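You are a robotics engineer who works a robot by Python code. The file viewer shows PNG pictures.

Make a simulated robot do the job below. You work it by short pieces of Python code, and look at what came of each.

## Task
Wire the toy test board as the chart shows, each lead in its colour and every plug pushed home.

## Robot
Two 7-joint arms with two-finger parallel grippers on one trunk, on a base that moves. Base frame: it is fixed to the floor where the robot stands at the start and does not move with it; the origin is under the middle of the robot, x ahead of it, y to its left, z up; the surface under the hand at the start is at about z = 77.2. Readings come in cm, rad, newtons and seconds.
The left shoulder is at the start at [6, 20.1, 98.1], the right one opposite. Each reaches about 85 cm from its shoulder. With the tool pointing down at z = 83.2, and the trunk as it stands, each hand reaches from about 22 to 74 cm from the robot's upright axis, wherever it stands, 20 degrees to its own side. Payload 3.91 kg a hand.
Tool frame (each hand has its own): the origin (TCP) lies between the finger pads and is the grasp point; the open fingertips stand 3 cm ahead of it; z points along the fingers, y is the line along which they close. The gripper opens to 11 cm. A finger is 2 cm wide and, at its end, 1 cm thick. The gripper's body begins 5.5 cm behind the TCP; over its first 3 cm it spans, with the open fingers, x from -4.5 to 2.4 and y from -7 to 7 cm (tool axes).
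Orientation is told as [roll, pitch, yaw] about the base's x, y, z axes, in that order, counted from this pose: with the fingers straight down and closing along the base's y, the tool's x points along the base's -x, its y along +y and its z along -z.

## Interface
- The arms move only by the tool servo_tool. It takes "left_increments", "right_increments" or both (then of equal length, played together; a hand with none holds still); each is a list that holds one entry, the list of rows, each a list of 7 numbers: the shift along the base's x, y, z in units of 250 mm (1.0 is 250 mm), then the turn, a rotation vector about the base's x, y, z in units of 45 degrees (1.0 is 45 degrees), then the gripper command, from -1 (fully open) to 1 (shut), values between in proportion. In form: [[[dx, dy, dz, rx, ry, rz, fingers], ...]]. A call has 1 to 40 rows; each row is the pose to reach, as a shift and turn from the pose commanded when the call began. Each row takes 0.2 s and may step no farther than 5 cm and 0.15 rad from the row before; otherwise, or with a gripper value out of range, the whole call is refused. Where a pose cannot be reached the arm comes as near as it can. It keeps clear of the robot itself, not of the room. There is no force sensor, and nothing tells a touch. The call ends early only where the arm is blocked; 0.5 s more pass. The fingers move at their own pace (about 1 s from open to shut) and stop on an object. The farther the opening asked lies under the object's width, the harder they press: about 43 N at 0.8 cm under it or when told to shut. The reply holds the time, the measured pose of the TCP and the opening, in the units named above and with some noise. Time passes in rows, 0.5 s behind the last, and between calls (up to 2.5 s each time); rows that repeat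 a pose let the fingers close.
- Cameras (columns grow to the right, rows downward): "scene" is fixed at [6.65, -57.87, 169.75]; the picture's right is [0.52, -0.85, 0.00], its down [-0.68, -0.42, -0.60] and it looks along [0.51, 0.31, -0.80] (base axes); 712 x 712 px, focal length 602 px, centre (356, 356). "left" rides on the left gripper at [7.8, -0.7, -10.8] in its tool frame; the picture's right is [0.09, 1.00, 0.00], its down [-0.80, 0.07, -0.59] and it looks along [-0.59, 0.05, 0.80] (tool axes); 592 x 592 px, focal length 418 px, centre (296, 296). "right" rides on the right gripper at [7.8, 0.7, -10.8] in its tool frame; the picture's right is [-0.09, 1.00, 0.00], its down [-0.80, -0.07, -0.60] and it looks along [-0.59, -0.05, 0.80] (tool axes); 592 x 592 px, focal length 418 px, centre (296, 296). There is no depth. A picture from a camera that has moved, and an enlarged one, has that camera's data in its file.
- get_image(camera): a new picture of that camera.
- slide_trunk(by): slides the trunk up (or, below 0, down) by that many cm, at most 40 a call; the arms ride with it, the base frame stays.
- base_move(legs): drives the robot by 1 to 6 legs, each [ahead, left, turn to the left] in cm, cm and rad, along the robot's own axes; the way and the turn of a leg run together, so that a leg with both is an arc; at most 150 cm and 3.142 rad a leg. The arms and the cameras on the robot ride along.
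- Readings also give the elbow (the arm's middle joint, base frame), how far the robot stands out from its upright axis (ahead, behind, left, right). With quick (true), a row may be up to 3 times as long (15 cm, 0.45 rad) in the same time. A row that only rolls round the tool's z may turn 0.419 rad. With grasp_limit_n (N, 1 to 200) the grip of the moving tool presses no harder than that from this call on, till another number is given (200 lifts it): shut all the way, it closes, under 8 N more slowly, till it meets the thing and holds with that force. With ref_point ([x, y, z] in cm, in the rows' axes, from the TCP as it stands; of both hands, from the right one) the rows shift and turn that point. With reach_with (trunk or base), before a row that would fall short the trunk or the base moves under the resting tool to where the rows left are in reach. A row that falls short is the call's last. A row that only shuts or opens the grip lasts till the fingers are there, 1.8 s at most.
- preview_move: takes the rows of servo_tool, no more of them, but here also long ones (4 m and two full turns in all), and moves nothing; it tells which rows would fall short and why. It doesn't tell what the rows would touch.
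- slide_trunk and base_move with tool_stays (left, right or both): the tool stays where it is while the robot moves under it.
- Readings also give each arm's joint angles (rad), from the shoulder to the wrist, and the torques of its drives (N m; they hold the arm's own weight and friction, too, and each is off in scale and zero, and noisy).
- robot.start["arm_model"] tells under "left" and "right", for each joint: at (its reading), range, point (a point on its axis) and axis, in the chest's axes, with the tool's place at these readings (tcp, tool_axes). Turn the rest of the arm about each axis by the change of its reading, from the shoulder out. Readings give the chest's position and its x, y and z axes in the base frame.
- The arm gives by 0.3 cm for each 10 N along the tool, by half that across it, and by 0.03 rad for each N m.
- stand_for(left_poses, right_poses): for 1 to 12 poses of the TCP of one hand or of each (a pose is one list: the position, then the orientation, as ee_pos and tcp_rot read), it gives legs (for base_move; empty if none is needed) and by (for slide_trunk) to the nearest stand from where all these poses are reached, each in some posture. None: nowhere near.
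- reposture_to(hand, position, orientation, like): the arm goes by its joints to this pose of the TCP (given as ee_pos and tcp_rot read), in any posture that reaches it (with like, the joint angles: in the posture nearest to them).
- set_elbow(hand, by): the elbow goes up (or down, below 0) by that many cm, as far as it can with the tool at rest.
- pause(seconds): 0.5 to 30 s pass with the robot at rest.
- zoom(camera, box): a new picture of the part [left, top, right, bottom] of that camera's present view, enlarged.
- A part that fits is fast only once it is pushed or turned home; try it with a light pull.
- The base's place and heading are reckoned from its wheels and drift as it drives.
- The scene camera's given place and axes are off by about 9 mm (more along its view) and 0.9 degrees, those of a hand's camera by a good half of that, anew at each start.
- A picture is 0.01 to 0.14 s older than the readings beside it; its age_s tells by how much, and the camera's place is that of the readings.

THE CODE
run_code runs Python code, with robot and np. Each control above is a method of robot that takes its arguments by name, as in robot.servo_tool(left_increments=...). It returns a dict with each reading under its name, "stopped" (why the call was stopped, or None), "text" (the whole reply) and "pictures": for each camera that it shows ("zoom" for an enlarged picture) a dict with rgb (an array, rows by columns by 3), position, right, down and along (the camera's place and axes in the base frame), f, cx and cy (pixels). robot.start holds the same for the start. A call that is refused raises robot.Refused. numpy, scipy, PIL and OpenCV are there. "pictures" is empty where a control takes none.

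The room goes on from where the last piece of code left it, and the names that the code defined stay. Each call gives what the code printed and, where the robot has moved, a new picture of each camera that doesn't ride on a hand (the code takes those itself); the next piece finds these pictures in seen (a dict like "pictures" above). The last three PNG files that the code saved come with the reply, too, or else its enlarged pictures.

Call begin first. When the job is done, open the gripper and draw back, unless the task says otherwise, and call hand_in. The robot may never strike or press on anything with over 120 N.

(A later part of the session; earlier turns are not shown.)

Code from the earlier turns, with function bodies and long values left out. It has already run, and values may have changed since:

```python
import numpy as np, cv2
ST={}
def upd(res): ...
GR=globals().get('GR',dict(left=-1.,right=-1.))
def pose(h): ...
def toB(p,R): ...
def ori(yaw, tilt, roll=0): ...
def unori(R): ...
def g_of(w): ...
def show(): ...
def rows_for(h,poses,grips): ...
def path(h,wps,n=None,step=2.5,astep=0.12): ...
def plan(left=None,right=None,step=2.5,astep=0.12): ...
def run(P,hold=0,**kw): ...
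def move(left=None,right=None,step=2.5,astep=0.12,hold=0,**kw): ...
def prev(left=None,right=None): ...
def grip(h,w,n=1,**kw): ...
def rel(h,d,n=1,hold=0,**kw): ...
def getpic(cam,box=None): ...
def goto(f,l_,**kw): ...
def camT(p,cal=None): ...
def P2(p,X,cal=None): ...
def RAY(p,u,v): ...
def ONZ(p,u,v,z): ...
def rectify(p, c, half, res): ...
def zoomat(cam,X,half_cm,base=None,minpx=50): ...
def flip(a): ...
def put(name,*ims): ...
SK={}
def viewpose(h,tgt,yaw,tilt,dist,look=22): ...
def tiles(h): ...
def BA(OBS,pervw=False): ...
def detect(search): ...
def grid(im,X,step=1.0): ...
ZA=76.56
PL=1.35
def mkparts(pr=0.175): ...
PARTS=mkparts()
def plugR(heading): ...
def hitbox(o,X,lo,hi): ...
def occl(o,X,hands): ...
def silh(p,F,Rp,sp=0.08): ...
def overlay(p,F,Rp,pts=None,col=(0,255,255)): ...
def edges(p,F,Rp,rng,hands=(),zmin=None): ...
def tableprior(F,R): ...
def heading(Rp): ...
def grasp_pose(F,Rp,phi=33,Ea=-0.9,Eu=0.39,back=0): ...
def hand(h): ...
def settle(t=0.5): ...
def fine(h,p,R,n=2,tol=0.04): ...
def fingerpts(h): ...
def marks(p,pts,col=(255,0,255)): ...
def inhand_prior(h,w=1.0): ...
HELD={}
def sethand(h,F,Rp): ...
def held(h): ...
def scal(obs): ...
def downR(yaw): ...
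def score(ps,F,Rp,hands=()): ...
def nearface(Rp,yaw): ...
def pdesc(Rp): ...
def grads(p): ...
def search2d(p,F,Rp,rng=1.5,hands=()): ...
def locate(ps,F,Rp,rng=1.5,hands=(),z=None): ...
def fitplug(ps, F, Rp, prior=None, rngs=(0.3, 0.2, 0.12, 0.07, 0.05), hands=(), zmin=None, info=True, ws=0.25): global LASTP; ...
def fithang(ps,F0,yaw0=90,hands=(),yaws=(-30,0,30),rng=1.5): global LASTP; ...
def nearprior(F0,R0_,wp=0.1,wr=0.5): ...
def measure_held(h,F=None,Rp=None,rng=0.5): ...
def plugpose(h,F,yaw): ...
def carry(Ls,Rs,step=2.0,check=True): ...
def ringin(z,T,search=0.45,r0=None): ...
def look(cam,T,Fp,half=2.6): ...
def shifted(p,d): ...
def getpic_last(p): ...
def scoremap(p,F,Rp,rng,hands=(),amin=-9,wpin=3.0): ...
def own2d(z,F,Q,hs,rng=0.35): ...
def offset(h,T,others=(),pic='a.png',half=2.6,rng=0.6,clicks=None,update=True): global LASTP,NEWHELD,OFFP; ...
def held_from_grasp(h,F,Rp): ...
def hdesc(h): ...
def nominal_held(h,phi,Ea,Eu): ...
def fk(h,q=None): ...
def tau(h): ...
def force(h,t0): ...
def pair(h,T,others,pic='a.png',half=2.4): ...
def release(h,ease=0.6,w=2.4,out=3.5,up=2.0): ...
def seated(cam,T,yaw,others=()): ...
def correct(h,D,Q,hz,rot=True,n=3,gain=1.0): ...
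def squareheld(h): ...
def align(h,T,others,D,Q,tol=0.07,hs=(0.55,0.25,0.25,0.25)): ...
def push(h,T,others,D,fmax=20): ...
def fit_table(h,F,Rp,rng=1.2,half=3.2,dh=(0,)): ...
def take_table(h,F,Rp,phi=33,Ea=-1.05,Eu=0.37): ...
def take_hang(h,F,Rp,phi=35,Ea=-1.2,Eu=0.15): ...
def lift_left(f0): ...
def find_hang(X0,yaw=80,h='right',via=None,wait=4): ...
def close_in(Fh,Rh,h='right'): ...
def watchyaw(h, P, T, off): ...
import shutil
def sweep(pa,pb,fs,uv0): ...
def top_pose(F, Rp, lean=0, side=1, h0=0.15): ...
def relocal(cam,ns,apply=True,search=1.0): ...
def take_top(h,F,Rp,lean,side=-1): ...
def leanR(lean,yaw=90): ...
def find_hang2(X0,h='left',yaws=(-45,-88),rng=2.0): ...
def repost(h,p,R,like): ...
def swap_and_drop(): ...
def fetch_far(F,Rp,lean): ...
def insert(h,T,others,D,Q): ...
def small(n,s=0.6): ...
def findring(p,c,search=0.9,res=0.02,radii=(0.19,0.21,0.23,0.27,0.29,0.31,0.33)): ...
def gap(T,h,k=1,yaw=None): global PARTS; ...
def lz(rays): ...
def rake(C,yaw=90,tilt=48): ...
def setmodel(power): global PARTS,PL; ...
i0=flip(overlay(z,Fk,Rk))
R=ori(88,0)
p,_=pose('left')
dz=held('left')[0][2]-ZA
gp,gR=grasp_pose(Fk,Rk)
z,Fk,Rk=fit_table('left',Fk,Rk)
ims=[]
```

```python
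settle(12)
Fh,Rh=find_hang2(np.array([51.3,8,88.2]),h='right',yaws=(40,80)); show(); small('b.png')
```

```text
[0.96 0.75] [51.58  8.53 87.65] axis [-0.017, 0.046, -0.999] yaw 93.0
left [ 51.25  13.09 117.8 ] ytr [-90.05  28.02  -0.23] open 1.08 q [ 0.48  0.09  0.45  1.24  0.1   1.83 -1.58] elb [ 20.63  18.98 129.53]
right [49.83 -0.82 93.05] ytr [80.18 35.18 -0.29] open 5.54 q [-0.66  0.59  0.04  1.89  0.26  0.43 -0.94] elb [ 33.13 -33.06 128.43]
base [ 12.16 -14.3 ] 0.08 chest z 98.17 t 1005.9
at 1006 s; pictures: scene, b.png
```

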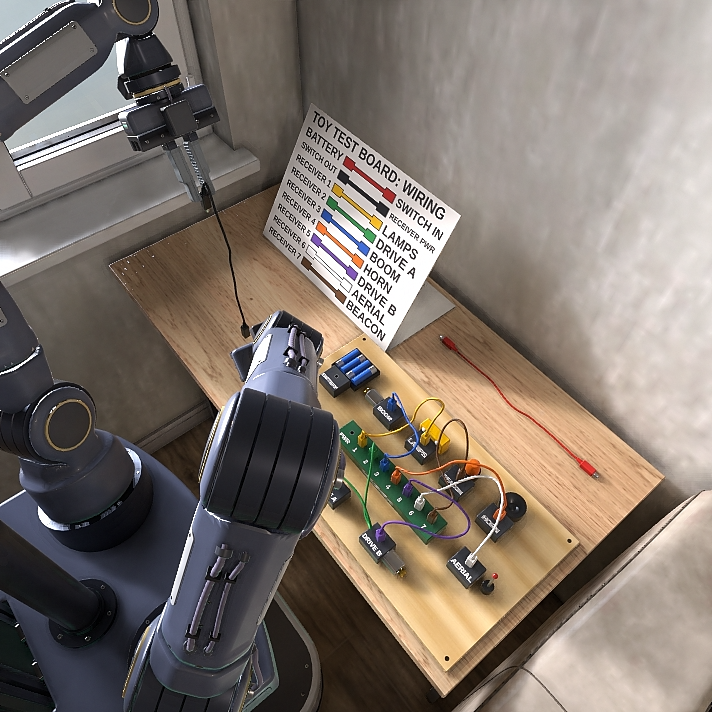

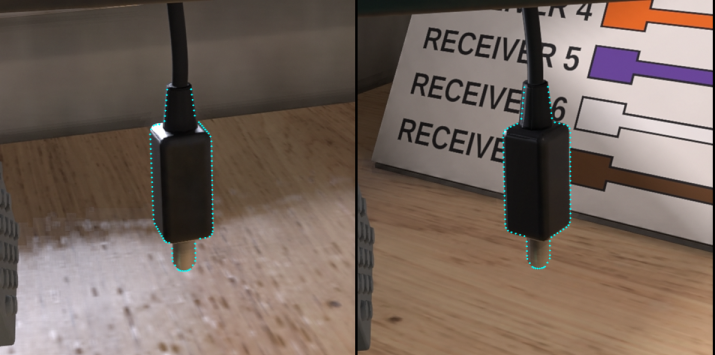

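```python
close_in(Fh,Rh); small('a.png',0.5); shutil.move('a.png','c.png')
T=SK['OUT']; P=(54,9,92); y=watchyaw('left',P,T,19); print(y)
carry([((51,12,107),-90),((52,11,99),-100),((54,10,94),y),(P,y)],
      [((50,1,90),80),((50,-6,89),60),(T+[0,0,6],55),(T+[0,0,4.5],55)])
move(right=plugpose('right',T+[0,0,PL+1.2],55),step=0.7,hold=1); settle(); show()
D,F,Q=offset('right',T,['left']); hdesc('right')
```

```text
fit n 137 inl 0.94 shifts [[0.0, 0.0]]
[51.38  8.52 87.57] axis [-0.015, 0.037, -0.999] yaw 93.2
 at grasp [ 0.13 -0.08  0.2 ]
right F [0.62 0.   4.23] phi 35.2 side -0.0 open 1.05
-132.73836491750015
spans [20.3, 19.8, 19.5, 18.4]
left [55.25 10.41 95.93] ytr [-132.62   33.23    0.17] open 1.08 q [ 0.48  0.53  0.49  1.46 -0.15  1.59 -2.22] elb [ 33.63  23.28 122.7 ]
right [50.75 -9.24 85.68] ytr [55.48 35.35 -0.4 ] open 1.05 q [-0.61  0.6  -0.06  2.18  0.21 -0.02 -0.67] elb [ 33.96 -33.63 128.05]
base [ 12.16 -14.3 ] 0.08 chest z 98.14 t 1017.2
  right ring 0.95 seen-map [-0.2  -0.25  0.  ]
  left ring 0.92 seen-map [0.05 0.08 0.  ]
 fit n 176 inl 0.84 shifts [[-0.0, 0.0], [-0.0, 0.0]]
 tip-hole [-0.17, -0.444, 1.814] axis [0.014, 0.017, -1.0] | readings [0.04, -0.16, 1.22] own [0.11, -0.08, 1.54] t -0.52 sc 0.58 0.67
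right F [0.75 0.02 3.61] phi 34.1 side 0.2 open 1.05
at 1017 s; pictures: scene, c.png, a.png
```

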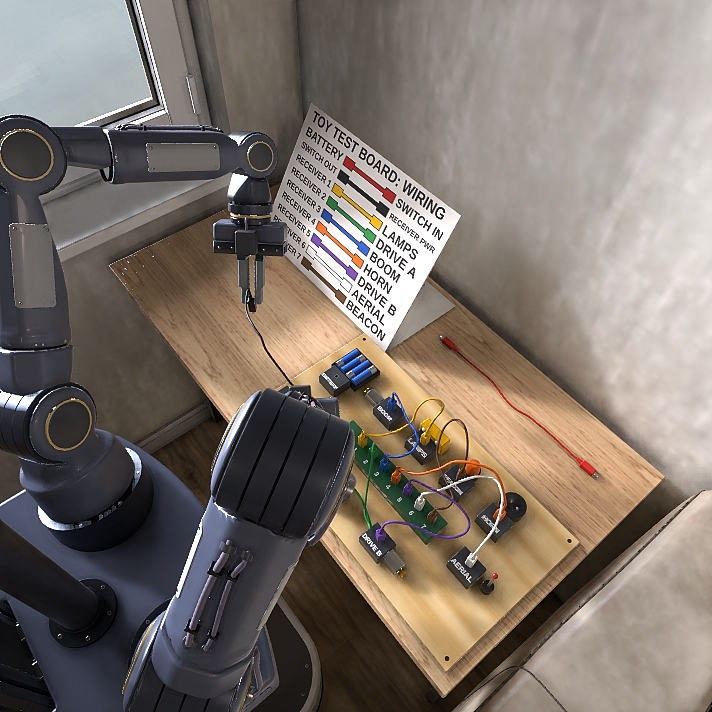

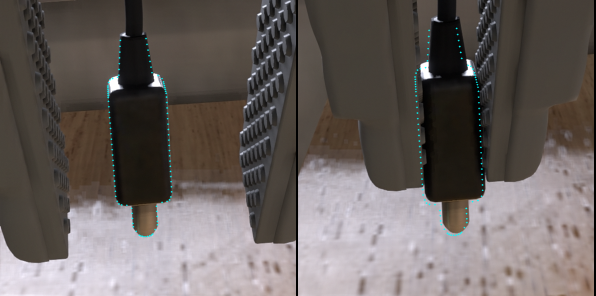

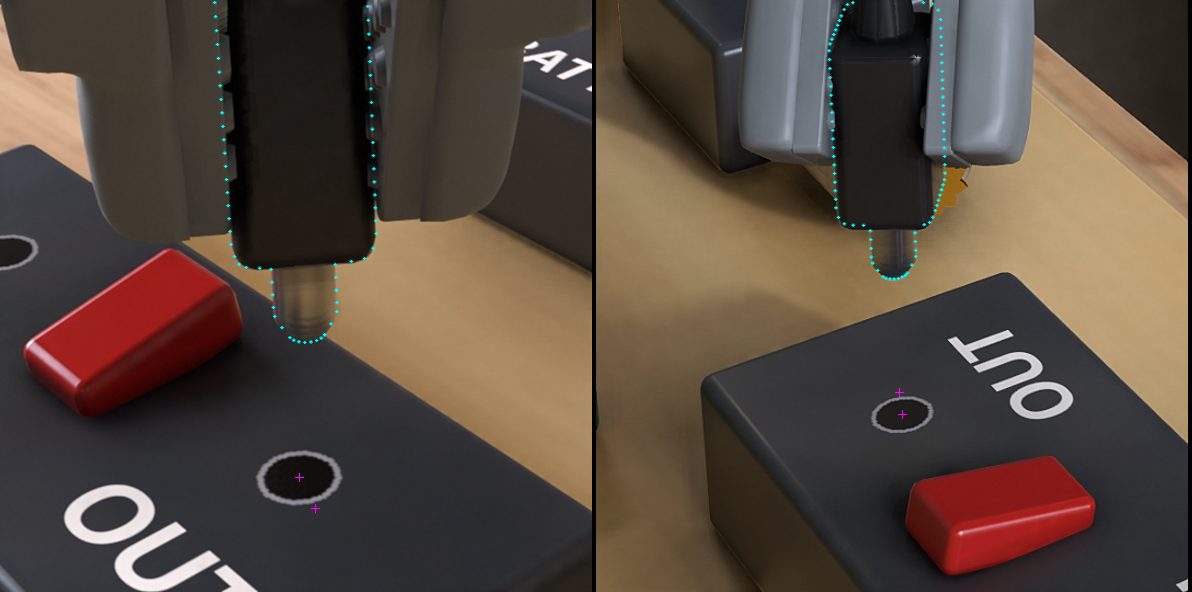

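```python
upd(robot.set_elbow(hand='right',by=-2.5)); settle(); print(ST['right_joint angles'])
D,F,Q=offset('right',T,['left'],rng=0.35)
squareheld('right'); correct('right',D,Q,1.0); settle()
D,F,Q=offset('right',T,['left'],rng=0.35); hdesc('right')
ease=insert('right',T,['left'],D,Q); print(ease)
```

```text
[-0.314, 0.616, 0.288, 2.183, 1.421, -0.188, -1.965]
  right ring 0.95 seen-map [-0.2  -0.25  0.  ]
  left ring 0.93 seen-map [0.04 0.08 0.  ]
 fit n 177 inl 0.88 shifts [[-0.01, 0.0], [-0.0, -0.0]]
 tip-hole [-0.133, -0.442, 1.773] axis [0.016, 0.038, -0.999] | readings [-0.21, -0.52, 1.61] own [-0.15, -0.48, 1.8] t 0.08 sc 0.57 0.71
  right ring 0.94 seen-map [-0.14 -0.26  0.  ]
  left ring 0.92 seen-map [0.05 0.08 0.  ]
 fit n 155 inl 0.91 shifts [[-0.0, 0.0], [-0.0, -0.0]]
 tip-hole [-0.005, 0.067, 1.038] axis [-0.02, -0.009, -1.0] | readings [-0.03, 0.08, 0.87] own [0.02, 0.1, 1.02] t -0.02 sc 0.51 0.53
right F [ 0.79 -0.06  3.55] phi 34.2 side 0.8 open 1.05
  right ring 0.94 seen-map [-0.09 -0.16  0.  ]
  left ring 0.91 seen-map [0.04 0.07 0.  ]
 fit n 148 inl 0.98 shifts [[-0.0, 0.0], [-0.0, -0.0]]
 tip-hole [-0.058, 0.038, 0.489] axis [-0.022, 0.003, -1.0] | readings [-0.08, 0.02, 0.35] own [-0.04, 0.05, 0.5] t 0.01 sc 0.44 0.38
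  right ring 0.89 seen-map [ 0.01 -0.34  0.  ]
  left ring 0.86 seen-map [0.04 0.08 0.  ]
 fit n 159 inl 0.91 shifts [[-0.0, 0.0], [-0.0, 0.0]]
 tip-hole [0.018, -0.0, 0.291] axis [-0.019, 0.009, -1.0] | readings [-0.04, -0.15, 0.21] own [-0.03, -0.09, 0.38] t 0.13 sc 0.41 0.46
  cmd 0.79 went 0.66 of 1.24 force [ 0.  3. -7.]
  cmd 1.14 went 0.78 of 1.24 force [  2.   1. -11.]
  cmd 1.54 went 1.17 of 1.24 force [  2.   4. -13.]
  cmd 1.79 went 1.18 of 1.24 force [  4.   5. -21.]
 gap 0.060 tilt [-0.02  0.01] reg 11 [ 1.4 -2.3]
0.6111243030426294
at 1028 s; pictures: scene, c.png
```

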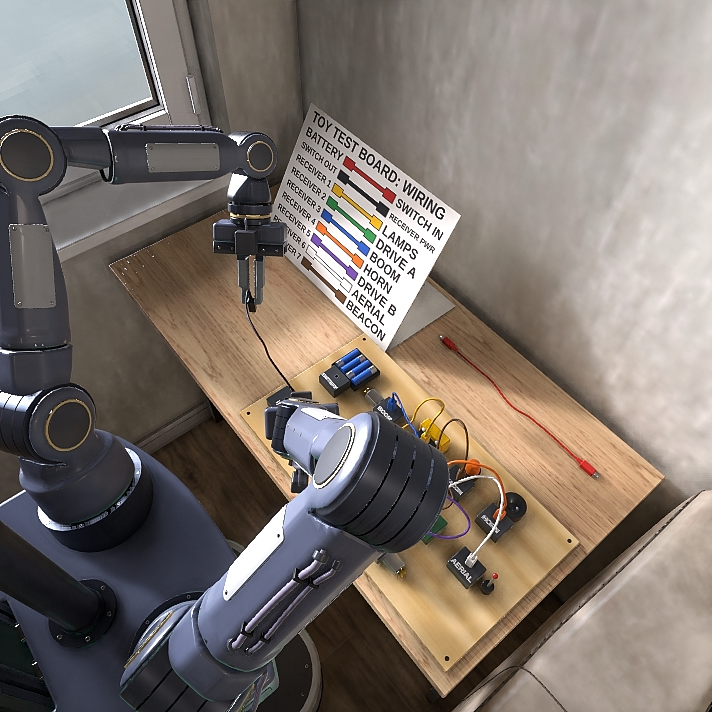

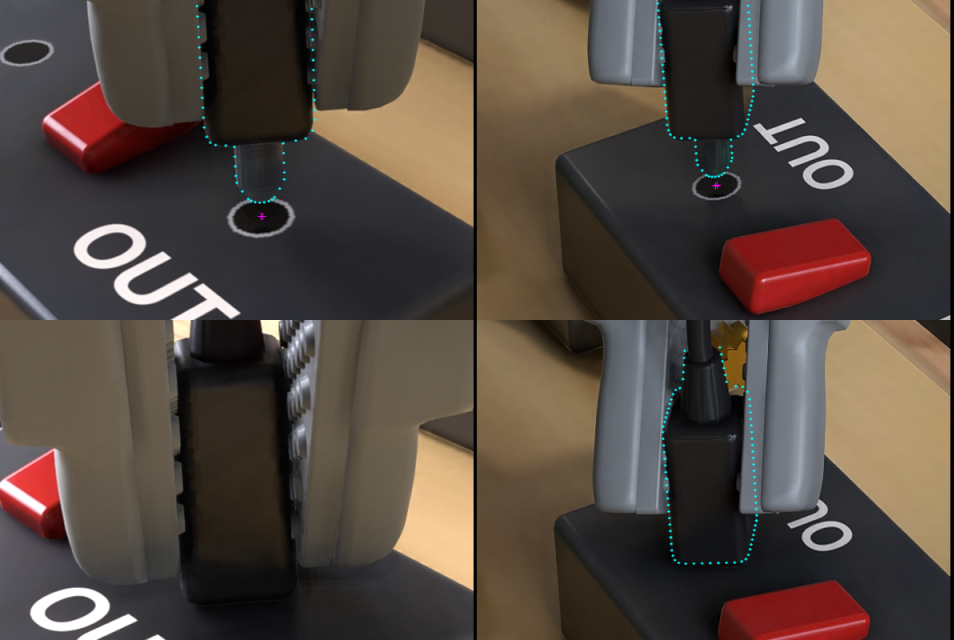

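```python
z0=pose('right')[0][2]; rel('right',[0,0,-0.25],n=2,hold=1); print('further',z0-pose('right')[0][2]); g,im=gap(T,'right')
release('right',ease=0.8,w=2.0,out=3.0,up=3.0); settle(); g,im=gap(T,'right',yaw=55); put('b.png',im[100:500,100:500])
T=SK['PWR']; p,R=pose('right')
w=viewpose('right',T,10,34,38,look=23); print(w[0]); GR['right']=g_of(8)
move(right=[(p+[-4,-2,6],None),w])
move(left=[plugpose('left',(58,0,95),-110),plugpose('left',(58,-11,93),-98),plugpose('left',(57,-14,88),-95),plugpose('left',T+[0,0,4.5],-95)],step=1.3)
move(left=plugpose('left',T+[0,0,PL+1.0],-95),step=0.7,hold=1); settle(); show()
D,F,Q=offset('left',T,['right']); hdesc('left')
```

```text
further 0.010000000000005116
 gap 0.053 tilt [-0.01  0.01] reg 11 [ 0.4 -2.8]
 gap -0.109 tilt [-0.01  0.01] reg 11 [-0.2 -0.5]
[ 37.66 -18.49  95.76]
left [ 56.8  -12.39  85.22] ytr [-94.75  33.29  -0.06] open 1.08 q [ 0.1   0.72  0.41  1.81 -0.06  0.65 -1.39] elb [ 40.12  16.68 121.18]
right [ 37.78 -18.52  95.8 ] ytr [ 9.99 33.92  0.11] open 8.04 q [-0.45  0.02  0.71  2.47  2.22 -0.84 -1.57] elb [ 19.23 -45.46 130.24]
base [ 12.16 -14.3 ] 0.08 chest z 98.17 t 1041.9
  left ring 0.87 seen-map [-0.09 -0.06  0.  ]
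  right ring 0.69 seen-map [-0.28 -0.04  0.  ]
 fit n 173 inl 0.91 shifts [[0.0, 0.0], [0.0, -0.0]]
 tip-hole [0.068, 0.208, 0.814] axis [-0.02, 0.003, -1.0] | readings [0.03, 0.07, 0.81] own [0.07, 0.09, 0.74] t -0.12 sc 0.57 0.50
left F [ 0.51 -0.03  4.18] phi 33.3 side -1.1 open 1.08
at 1042 s; pictures: scene, b.png, a.png
```

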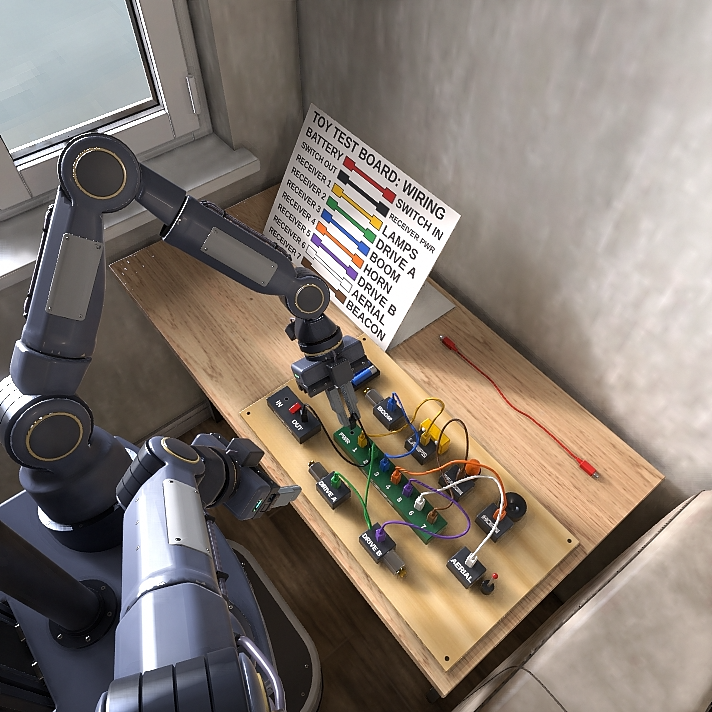

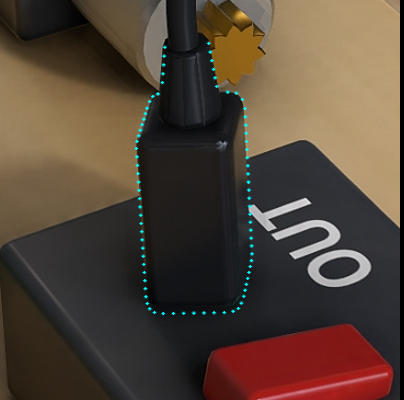

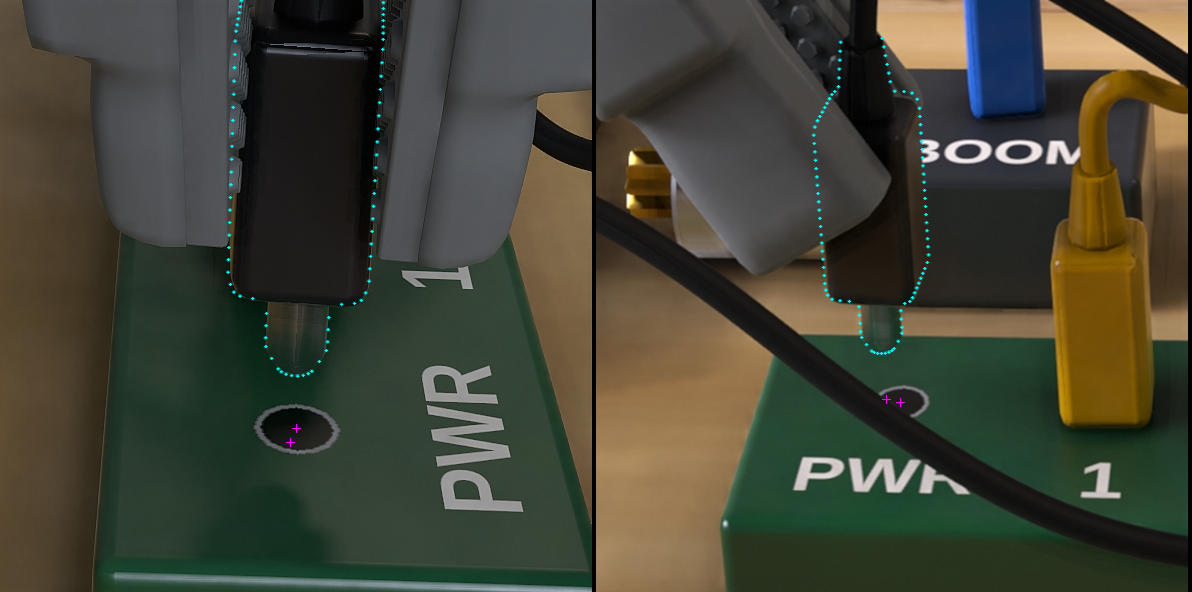

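```python
import inspect
show()
print(HELD)
print(SK)
```

```text
left [ 56.8  -12.39  85.22] ytr [-94.75  33.29  -0.06] open 1.08 q [ 0.1   0.72  0.41  1.81 -0.06  0.65 -1.39] elb [ 40.12  16.68 121.18]
right [ 37.78 -18.52  95.8 ] ytr [ 9.99 33.92  0.11] open 8.04 q [-0.45  0.02  0.71  2.47  2.22 -0.84 -1.57] elb [ 19.23 -45.46 130.24]
base [ 12.16 -14.3 ] 0.08 chest z 98.17 t 1041.9
{'left': (array([ 0.51, -0.03,  4.18]), array([[ 0.55, -0.01,  0.84],
       [-0.02, -1.  , -0.  ],
       [ 0.84, -0.02, -0.55]]))}
{'PWR': array([ 56.61, -14.44,  79.66]), 'R1': array([ 56.61, -17.23,  79.65]), 'R3': array([ 56.62, -22.81,  79.64]), 'R4': array([ 56.63, -25.58,  79.62]), 'R5': array([ 56.63, -28.37,  79.6 ]), 'R6': array([ 56.64, -31.15,  79.59]), 'R7': array([ 56.65, -33.95,  79.58]), 'DA': array([ 48.66, -20.23,  79.6 ]), 'DB': array([ 48.67, -31.18,  79.57]), 'AER': array([ 56.61, -42.3 ,  79.59]), 'HORN': array([ 65.  , -40.08,  79.59]), 'BEA': array([ 65.  , -31.74,  79.58]), 'LAMP': array([ 64.97, -23.4 ,  79.65]), 'R2': array([ 56.62, -20.02,  79.63]), 'IN': array([51.85, -2.03, 79.57]), 'OUT': array([51.83, -7.5 , 79.7 ]), 'BAT': array([61.62, -3.76, 79.6 ]), 'BOOM': array([ 64.95, -15.03,  79.67])}
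at 1042 s; pictures: none, as the robot has not moved
```

```python
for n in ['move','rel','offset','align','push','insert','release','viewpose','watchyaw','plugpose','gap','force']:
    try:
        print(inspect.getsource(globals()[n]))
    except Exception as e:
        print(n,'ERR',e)
p=getpic('right'); q=getpic('scene')
from PIL import Image
Image.fromarray(p['rgb']).save('r.png'); Image.fromarray(q['rgb']).save('s.png')
```

```text
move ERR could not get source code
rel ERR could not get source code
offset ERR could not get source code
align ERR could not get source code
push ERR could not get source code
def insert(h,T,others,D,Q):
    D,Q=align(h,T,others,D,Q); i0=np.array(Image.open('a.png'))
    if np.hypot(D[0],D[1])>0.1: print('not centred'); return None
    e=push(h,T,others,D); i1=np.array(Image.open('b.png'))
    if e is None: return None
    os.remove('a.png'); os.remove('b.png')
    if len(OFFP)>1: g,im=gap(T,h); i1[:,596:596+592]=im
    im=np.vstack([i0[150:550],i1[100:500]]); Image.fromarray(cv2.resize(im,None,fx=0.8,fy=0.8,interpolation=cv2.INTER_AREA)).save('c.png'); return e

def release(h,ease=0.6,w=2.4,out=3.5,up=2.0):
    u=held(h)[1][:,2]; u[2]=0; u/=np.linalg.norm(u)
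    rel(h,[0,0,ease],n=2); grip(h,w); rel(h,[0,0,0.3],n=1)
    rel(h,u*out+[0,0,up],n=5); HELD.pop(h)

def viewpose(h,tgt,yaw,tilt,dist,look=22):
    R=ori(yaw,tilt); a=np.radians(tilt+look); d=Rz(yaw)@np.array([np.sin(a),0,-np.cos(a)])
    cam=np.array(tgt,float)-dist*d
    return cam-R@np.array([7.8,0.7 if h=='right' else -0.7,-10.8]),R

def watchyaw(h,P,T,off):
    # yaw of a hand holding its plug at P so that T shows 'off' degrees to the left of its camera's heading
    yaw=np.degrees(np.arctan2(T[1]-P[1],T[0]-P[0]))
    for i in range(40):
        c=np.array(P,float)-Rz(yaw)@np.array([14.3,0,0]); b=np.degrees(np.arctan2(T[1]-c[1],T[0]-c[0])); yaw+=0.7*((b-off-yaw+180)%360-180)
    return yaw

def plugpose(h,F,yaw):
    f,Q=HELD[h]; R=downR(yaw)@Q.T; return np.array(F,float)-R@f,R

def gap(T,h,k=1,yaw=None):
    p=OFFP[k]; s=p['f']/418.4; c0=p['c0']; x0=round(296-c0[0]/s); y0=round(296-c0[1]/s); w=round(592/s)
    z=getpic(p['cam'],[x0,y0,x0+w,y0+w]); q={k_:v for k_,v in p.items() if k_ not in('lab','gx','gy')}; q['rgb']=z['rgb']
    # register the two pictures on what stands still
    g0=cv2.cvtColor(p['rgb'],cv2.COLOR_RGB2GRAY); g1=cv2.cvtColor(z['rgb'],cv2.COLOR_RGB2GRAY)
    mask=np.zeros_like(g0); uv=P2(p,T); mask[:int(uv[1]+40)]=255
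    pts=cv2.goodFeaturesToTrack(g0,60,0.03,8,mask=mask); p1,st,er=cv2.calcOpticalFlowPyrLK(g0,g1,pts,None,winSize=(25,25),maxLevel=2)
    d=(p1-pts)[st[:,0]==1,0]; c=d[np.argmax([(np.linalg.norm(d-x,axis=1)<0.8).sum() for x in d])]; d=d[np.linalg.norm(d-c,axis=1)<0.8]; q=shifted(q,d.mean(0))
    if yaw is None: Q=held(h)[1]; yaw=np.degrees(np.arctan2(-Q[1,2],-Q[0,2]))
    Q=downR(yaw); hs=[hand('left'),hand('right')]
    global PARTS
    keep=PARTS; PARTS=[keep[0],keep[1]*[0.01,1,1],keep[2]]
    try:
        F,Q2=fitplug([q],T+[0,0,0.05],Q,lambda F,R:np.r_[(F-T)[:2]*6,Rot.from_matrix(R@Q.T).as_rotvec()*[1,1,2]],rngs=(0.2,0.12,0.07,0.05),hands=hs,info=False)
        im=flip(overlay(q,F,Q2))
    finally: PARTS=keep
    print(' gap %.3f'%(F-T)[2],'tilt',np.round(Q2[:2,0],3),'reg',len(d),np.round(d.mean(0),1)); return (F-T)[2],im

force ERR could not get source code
at 1042 s; pictures: r.png, s.png
```

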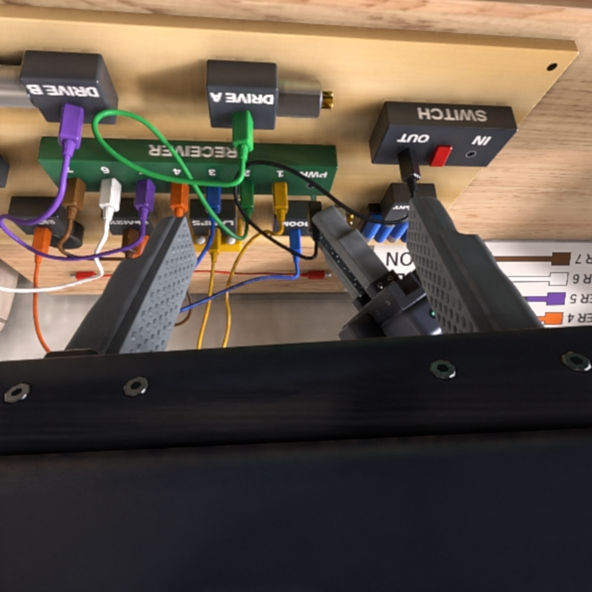

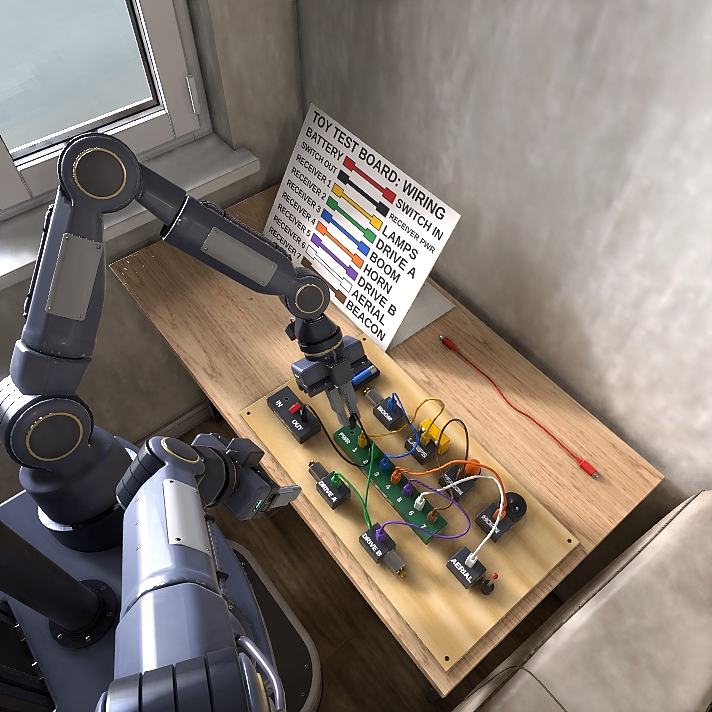

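```python
T=SK['PWR']
pp,RR=viewpose('right',T,5,24,33,look=23)
print(pp)
move(right=(pp,RR),hold=1); settle(1)
D,F,Q=offset('left',T,['right'])
show()
```

```text
[ 44.1  -16.24  95.47]
  left ring 0.87 seen-map [-0.09 -0.05  0.  ]
  right ring 0.93 seen-map [-0.15 -0.06  0.  ]
 fit n 164 inl 0.98 shifts [[0.0, 0.0], [0.0, -0.0]]
 tip-hole [0.07, 0.202, 0.813] axis [-0.021, 0.003, -1.0] | readings [-0.01, 0.21, 0.86] own [0.07, 0.22, 0.83] t 0.01 sc 0.61 0.44
left [ 56.81 -12.38  85.23] ytr [-94.75  33.29  -0.06] open 1.08 q [ 0.1   0.72  0.41  1.81 -0.06  0.65 -1.39] elb [ 40.26  16.87 121.15]
right [ 43.94 -16.19  95.64] ytr [ 4.83 23.95  0.11] open 8.04 q [-0.36  0.27  0.62  2.21  2.26 -0.93 -1.72] elb [ 26.45 -42.88 129.76]
base [ 12.16 -14.3 ] 0.08 chest z 98.17 t 1044.8
at 1045 s; pictures: scene, a.png
```

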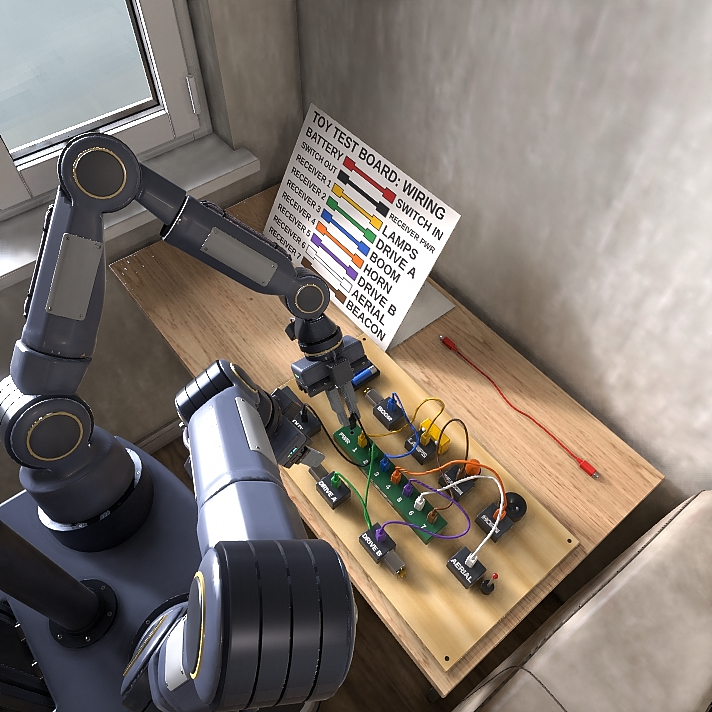

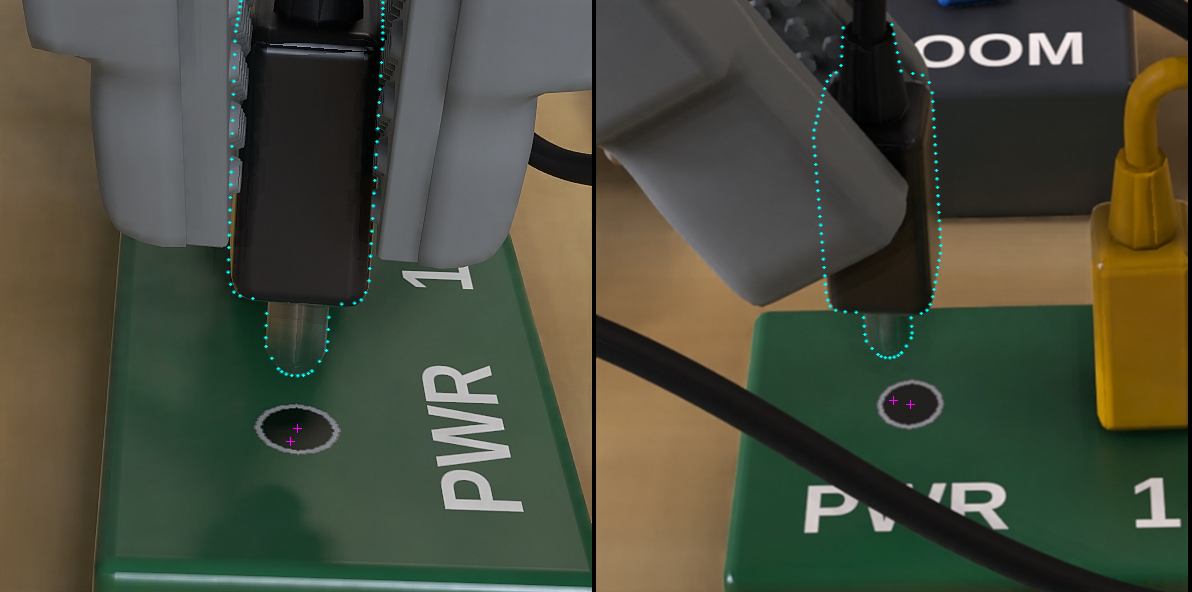

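```python
e=insert('left',T,['right'],D,Q); print(e); show()
```

```text
left ring 0.87 seen-map [-0.09 -0.13  0.  ]
  right ring 0.92 seen-map [-0.15 -0.06  0.  ]
 fit n 167 inl 0.92 shifts [[0.0, 0.0], [0.0, -0.0]]
 tip-hole [-0.025, -0.037, 0.59] axis [-0.025, 0.003, -1.0] | readings [-0.1, -0.02, 0.81] own [-0.0, 0.04, 0.65] t 0.08 sc 0.55 0.46
  left ring 0.84 seen-map [-0.08 -0.15  0.  ]
  right ring 0.86 seen-map [-0.15 -0.06  0.  ]
 fit n 153 inl 0.97 shifts [[-0.0, -0.0], [0.0, 0.0]]
 tip-hole [0.007, 0.005, 0.303] axis [-0.017, 0.003, -1.0] | readings [-0.11, -0.2, 0.15] own [-0.0, -0.21, 0.16] t -0.25 sc 0.48 0.56
  cmd 0.80 went 0.59 of 1.25 force [ 3. -1. -6.]
  cmd 1.15 went 0.74 of 1.25 force [  3.  -2. -10.]
  cmd 1.55 went 1.02 of 1.25 force [ 4. -1. -9.]
  cmd 1.80 went 1.03 of 1.25 force [  3.  -3. -15.]
  cmd 2.05 went 1.04 of 1.25 force [  4.  -2. -22.]
 gap 0.002 tilt [-0.01 -0.01] reg 25 [-1.8  3.8]
1.0131718724690728
left [ 56.58 -12.55  83.66] ytr [-94.98  33.86  -0.11] open 1.08 q [ 0.12  0.77  0.41  1.81 -0.07  0.61 -1.41] elb [ 41.41  16.91 120.11]
right [ 43.91 -16.15  95.6 ] ytr [ 4.83 23.95  0.11] open 8.04 q [-0.36  0.27  0.61  2.21  2.25 -0.93 -1.72] elb [ 26.98 -42.68 129.93]
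base [ 12.16 -14.3 ] 0.08 chest z 98.03 t 1051.7
at 1052 s; pictures: scene, c.png
```

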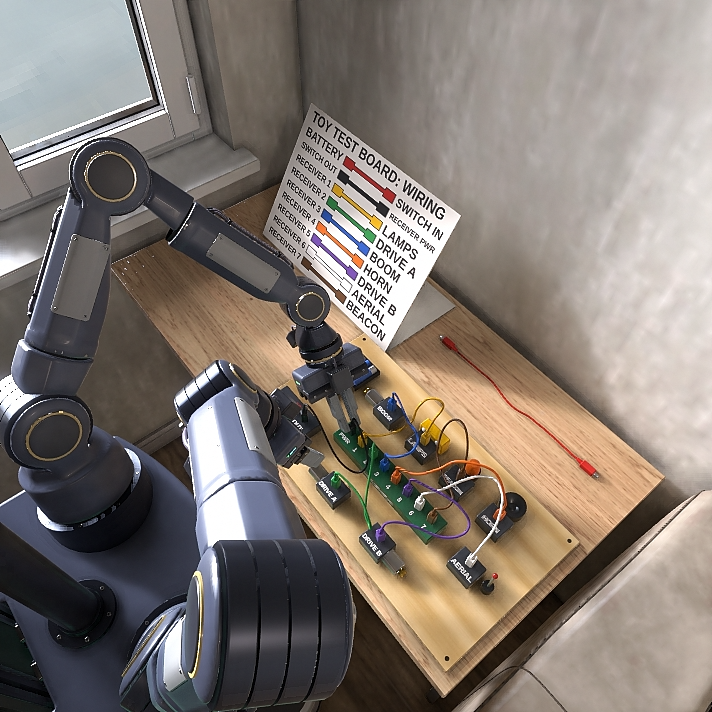

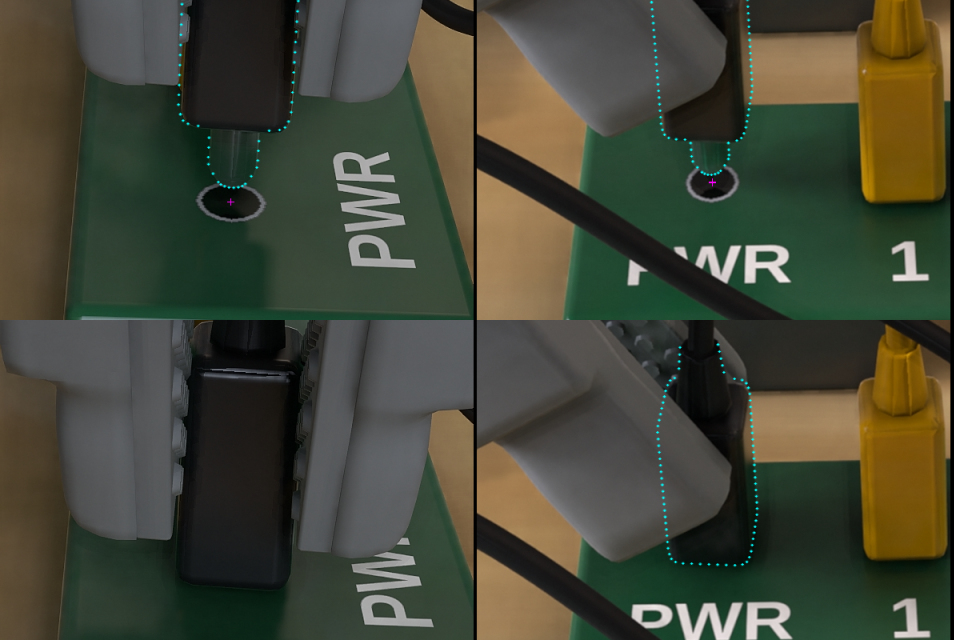

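```python
release('left',ease=0.75,w=2.2,out=3,up=3); settle(0.5)
p=getpic('right'); q=getpic('left')
put('a.png',flip(p['rgb']),flip(q['rgb'])); show()
```

```text
left [56.98 -9.57 86.81] ytr [-94.86  33.23   0.  ] open 2.16 q [ 0.17  0.66  0.44  1.81 -0.05  0.72 -1.43] elb [ 38.55  18.45 122.03]
right [ 44.07 -16.13  95.54] ytr [ 4.83 23.95  0.11] open 8.04 q [-0.36  0.27  0.62  2.21  2.26 -0.93 -1.72] elb [ 26.6  -42.71 129.91]
base [ 12.16 -14.3 ] 0.08 chest z 98.15 t 1055.8
at 1056 s; pictures: scene, a.png
```

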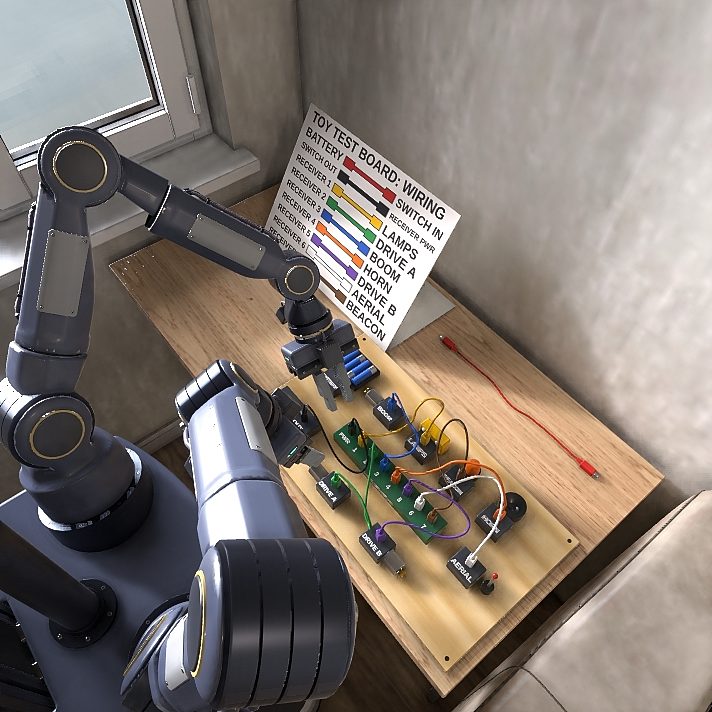

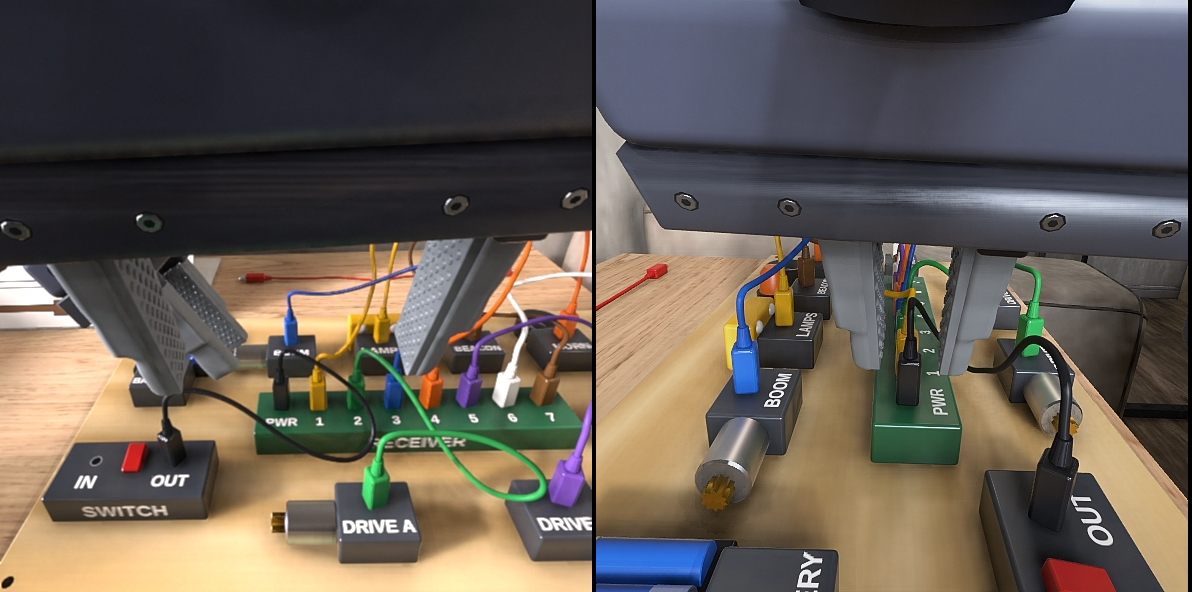

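```python
rel('left',[0,4,5],n=4)
GR['left']=g_of(4.5)
move(left=([52,22,95],ori(-80,35)),right=([46,-24,104],ori(30,20)))
show()
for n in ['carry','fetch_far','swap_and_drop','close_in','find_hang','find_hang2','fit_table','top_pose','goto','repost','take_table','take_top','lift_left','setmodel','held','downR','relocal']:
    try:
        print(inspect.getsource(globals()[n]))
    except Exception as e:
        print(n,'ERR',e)
```

```text
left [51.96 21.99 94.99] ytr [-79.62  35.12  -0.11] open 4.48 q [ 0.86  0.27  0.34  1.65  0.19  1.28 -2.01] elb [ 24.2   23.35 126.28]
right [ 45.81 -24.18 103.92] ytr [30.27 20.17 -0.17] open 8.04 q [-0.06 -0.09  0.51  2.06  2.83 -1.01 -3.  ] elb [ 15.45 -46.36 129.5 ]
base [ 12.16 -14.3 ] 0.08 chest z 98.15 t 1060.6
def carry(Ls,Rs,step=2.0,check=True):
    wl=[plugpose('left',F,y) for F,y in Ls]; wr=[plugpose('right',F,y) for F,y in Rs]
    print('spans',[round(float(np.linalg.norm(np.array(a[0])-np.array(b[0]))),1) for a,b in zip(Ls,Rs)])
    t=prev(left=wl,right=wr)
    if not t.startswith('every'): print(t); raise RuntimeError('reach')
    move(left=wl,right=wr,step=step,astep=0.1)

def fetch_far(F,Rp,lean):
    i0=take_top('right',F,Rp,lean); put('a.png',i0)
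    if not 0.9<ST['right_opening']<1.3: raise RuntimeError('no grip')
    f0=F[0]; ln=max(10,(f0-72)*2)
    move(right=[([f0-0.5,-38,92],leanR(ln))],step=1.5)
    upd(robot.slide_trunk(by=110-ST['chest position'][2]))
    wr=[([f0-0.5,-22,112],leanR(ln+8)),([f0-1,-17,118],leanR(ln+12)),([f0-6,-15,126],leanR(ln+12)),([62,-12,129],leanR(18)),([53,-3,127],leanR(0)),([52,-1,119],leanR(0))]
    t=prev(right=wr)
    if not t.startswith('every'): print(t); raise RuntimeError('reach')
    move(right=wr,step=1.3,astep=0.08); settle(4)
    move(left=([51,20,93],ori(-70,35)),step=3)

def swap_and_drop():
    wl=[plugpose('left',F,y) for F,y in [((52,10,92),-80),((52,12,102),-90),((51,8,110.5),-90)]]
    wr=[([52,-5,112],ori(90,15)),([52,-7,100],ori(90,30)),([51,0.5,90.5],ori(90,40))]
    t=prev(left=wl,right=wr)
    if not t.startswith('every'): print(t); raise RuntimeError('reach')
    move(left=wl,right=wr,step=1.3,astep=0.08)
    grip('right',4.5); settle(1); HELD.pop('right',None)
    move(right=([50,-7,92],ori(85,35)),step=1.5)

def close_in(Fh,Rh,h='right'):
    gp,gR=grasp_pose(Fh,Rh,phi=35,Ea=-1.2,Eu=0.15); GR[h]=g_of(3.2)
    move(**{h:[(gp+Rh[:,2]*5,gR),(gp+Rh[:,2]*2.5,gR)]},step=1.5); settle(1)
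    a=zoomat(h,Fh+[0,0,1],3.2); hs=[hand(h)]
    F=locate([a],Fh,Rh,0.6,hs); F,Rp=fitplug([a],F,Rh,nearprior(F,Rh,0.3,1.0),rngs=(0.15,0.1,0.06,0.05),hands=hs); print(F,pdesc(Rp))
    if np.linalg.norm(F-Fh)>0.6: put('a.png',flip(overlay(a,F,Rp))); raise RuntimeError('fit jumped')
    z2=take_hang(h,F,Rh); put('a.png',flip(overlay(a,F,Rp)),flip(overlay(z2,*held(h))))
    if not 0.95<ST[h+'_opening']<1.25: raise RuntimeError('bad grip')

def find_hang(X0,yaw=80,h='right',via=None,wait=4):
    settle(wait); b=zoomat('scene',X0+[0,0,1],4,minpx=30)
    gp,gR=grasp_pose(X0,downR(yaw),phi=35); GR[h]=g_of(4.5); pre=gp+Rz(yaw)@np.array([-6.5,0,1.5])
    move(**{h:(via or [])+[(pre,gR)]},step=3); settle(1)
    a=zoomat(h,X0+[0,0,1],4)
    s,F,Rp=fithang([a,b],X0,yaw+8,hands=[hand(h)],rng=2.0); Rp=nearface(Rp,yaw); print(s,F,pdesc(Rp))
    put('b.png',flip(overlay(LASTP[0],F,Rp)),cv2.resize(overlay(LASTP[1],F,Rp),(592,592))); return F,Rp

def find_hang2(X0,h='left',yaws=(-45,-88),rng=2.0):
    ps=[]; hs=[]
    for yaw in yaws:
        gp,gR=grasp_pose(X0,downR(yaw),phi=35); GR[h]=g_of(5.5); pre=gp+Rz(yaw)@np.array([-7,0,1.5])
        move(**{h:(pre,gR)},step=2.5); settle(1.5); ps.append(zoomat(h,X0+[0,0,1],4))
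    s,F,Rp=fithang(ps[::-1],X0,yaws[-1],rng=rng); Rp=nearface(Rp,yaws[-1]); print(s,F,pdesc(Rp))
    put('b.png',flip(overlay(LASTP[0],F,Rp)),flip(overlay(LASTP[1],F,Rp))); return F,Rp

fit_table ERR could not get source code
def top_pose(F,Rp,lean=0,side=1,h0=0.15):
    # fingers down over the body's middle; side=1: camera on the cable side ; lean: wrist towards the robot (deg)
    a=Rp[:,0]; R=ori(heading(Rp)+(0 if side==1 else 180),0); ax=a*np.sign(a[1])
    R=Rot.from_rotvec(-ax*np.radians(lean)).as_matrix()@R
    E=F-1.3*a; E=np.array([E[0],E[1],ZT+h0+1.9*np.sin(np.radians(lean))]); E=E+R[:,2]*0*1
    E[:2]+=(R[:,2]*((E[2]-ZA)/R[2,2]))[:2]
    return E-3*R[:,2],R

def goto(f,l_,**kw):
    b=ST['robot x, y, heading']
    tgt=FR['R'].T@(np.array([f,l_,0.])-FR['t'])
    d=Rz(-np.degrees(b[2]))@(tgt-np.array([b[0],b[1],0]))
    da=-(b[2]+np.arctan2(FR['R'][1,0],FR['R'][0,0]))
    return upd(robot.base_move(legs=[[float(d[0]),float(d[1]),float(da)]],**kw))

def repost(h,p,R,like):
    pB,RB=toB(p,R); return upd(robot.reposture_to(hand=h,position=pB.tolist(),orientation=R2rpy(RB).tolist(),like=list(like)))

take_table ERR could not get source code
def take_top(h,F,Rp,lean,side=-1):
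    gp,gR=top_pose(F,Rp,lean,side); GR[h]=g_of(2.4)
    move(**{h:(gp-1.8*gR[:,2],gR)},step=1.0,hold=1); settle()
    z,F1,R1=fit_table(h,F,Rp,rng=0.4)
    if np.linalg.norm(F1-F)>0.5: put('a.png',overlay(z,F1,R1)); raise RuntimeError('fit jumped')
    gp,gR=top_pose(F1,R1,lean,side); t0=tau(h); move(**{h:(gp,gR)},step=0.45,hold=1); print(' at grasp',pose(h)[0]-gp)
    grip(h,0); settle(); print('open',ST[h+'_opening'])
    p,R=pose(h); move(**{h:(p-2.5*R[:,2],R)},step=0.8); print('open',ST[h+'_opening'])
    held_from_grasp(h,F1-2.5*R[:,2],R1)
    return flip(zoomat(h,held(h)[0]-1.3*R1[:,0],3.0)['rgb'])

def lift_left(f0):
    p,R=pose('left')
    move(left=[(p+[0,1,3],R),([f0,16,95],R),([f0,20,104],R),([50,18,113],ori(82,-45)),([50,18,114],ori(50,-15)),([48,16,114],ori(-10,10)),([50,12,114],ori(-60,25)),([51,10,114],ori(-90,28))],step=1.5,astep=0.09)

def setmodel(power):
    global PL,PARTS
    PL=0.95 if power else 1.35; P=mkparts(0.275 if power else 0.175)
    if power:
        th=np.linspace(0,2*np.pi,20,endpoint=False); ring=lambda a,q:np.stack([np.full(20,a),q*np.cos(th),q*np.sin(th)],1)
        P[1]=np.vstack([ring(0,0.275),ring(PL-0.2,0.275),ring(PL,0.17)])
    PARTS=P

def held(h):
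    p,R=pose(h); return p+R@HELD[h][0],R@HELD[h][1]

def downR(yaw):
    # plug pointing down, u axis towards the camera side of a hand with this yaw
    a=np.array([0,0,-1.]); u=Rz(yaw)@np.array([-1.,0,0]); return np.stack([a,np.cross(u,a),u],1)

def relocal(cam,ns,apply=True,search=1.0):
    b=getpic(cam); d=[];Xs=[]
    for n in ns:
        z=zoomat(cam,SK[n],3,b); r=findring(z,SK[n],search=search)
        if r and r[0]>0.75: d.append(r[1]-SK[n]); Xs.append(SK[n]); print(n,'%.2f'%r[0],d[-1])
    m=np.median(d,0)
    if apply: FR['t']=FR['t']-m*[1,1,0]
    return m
at 1061 s; pictures: scene
```

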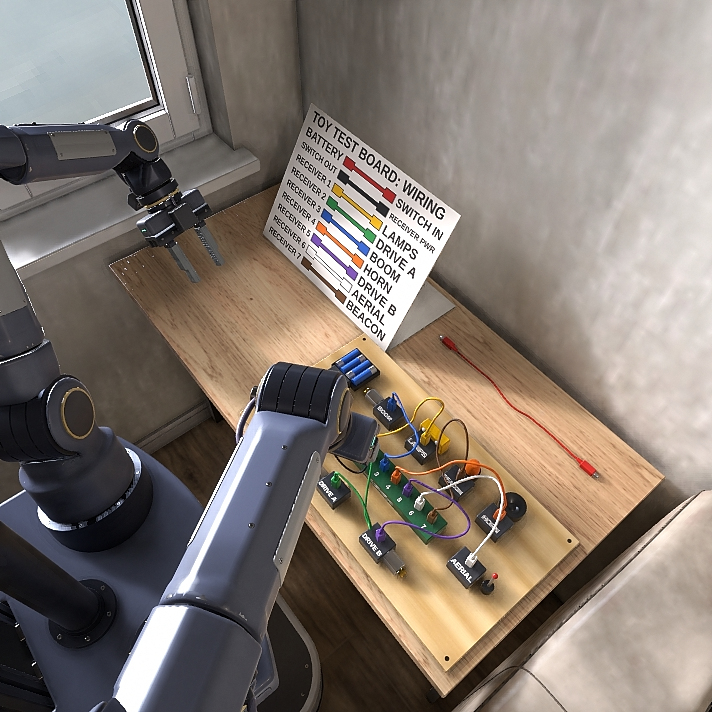

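```python
goto(17.7,-14.4)
pp,RR=viewpose('right',(SK['IN']+SK['BAT'])/2,30,15,38,look=23); print(pp)
print(prev(right=[(pp,RR)]))
move(right=(pp,RR),hold=1); settle(1)
print(relocal('right',['BAT','IN'],apply=False))
p=getpic('right'); put('a.png',flip(p['rgb'])); show()
```

```text
[ 45.77 -10.03 101.12]
every row is in reach
BAT 0.95 [0.02 0.06 0.  ]
IN 0.94 [0.04 0.03 0.  ]
[0.03 0.04 0.  ]
left [57.68 21.92 94.96] ytr [-79.68  35.12  -0.11] open 4.48 q [ 0.86  0.27  0.34  1.65  0.19  1.28 -2.01] elb [ 29.55  23.67 126.25]
right [ 45.62 -10.2  101.17] ytr [30.04 15.01 -0.11] open 8.04 q [-0.41  0.3   0.72  1.98  2.58 -1.1  -2.29] elb [ 32.91 -41.45 129.69]
base [ 17.6 -14.3] -0.04 chest z 98.2 t 1065.0
at 1065 s; pictures: scene, a.png
```

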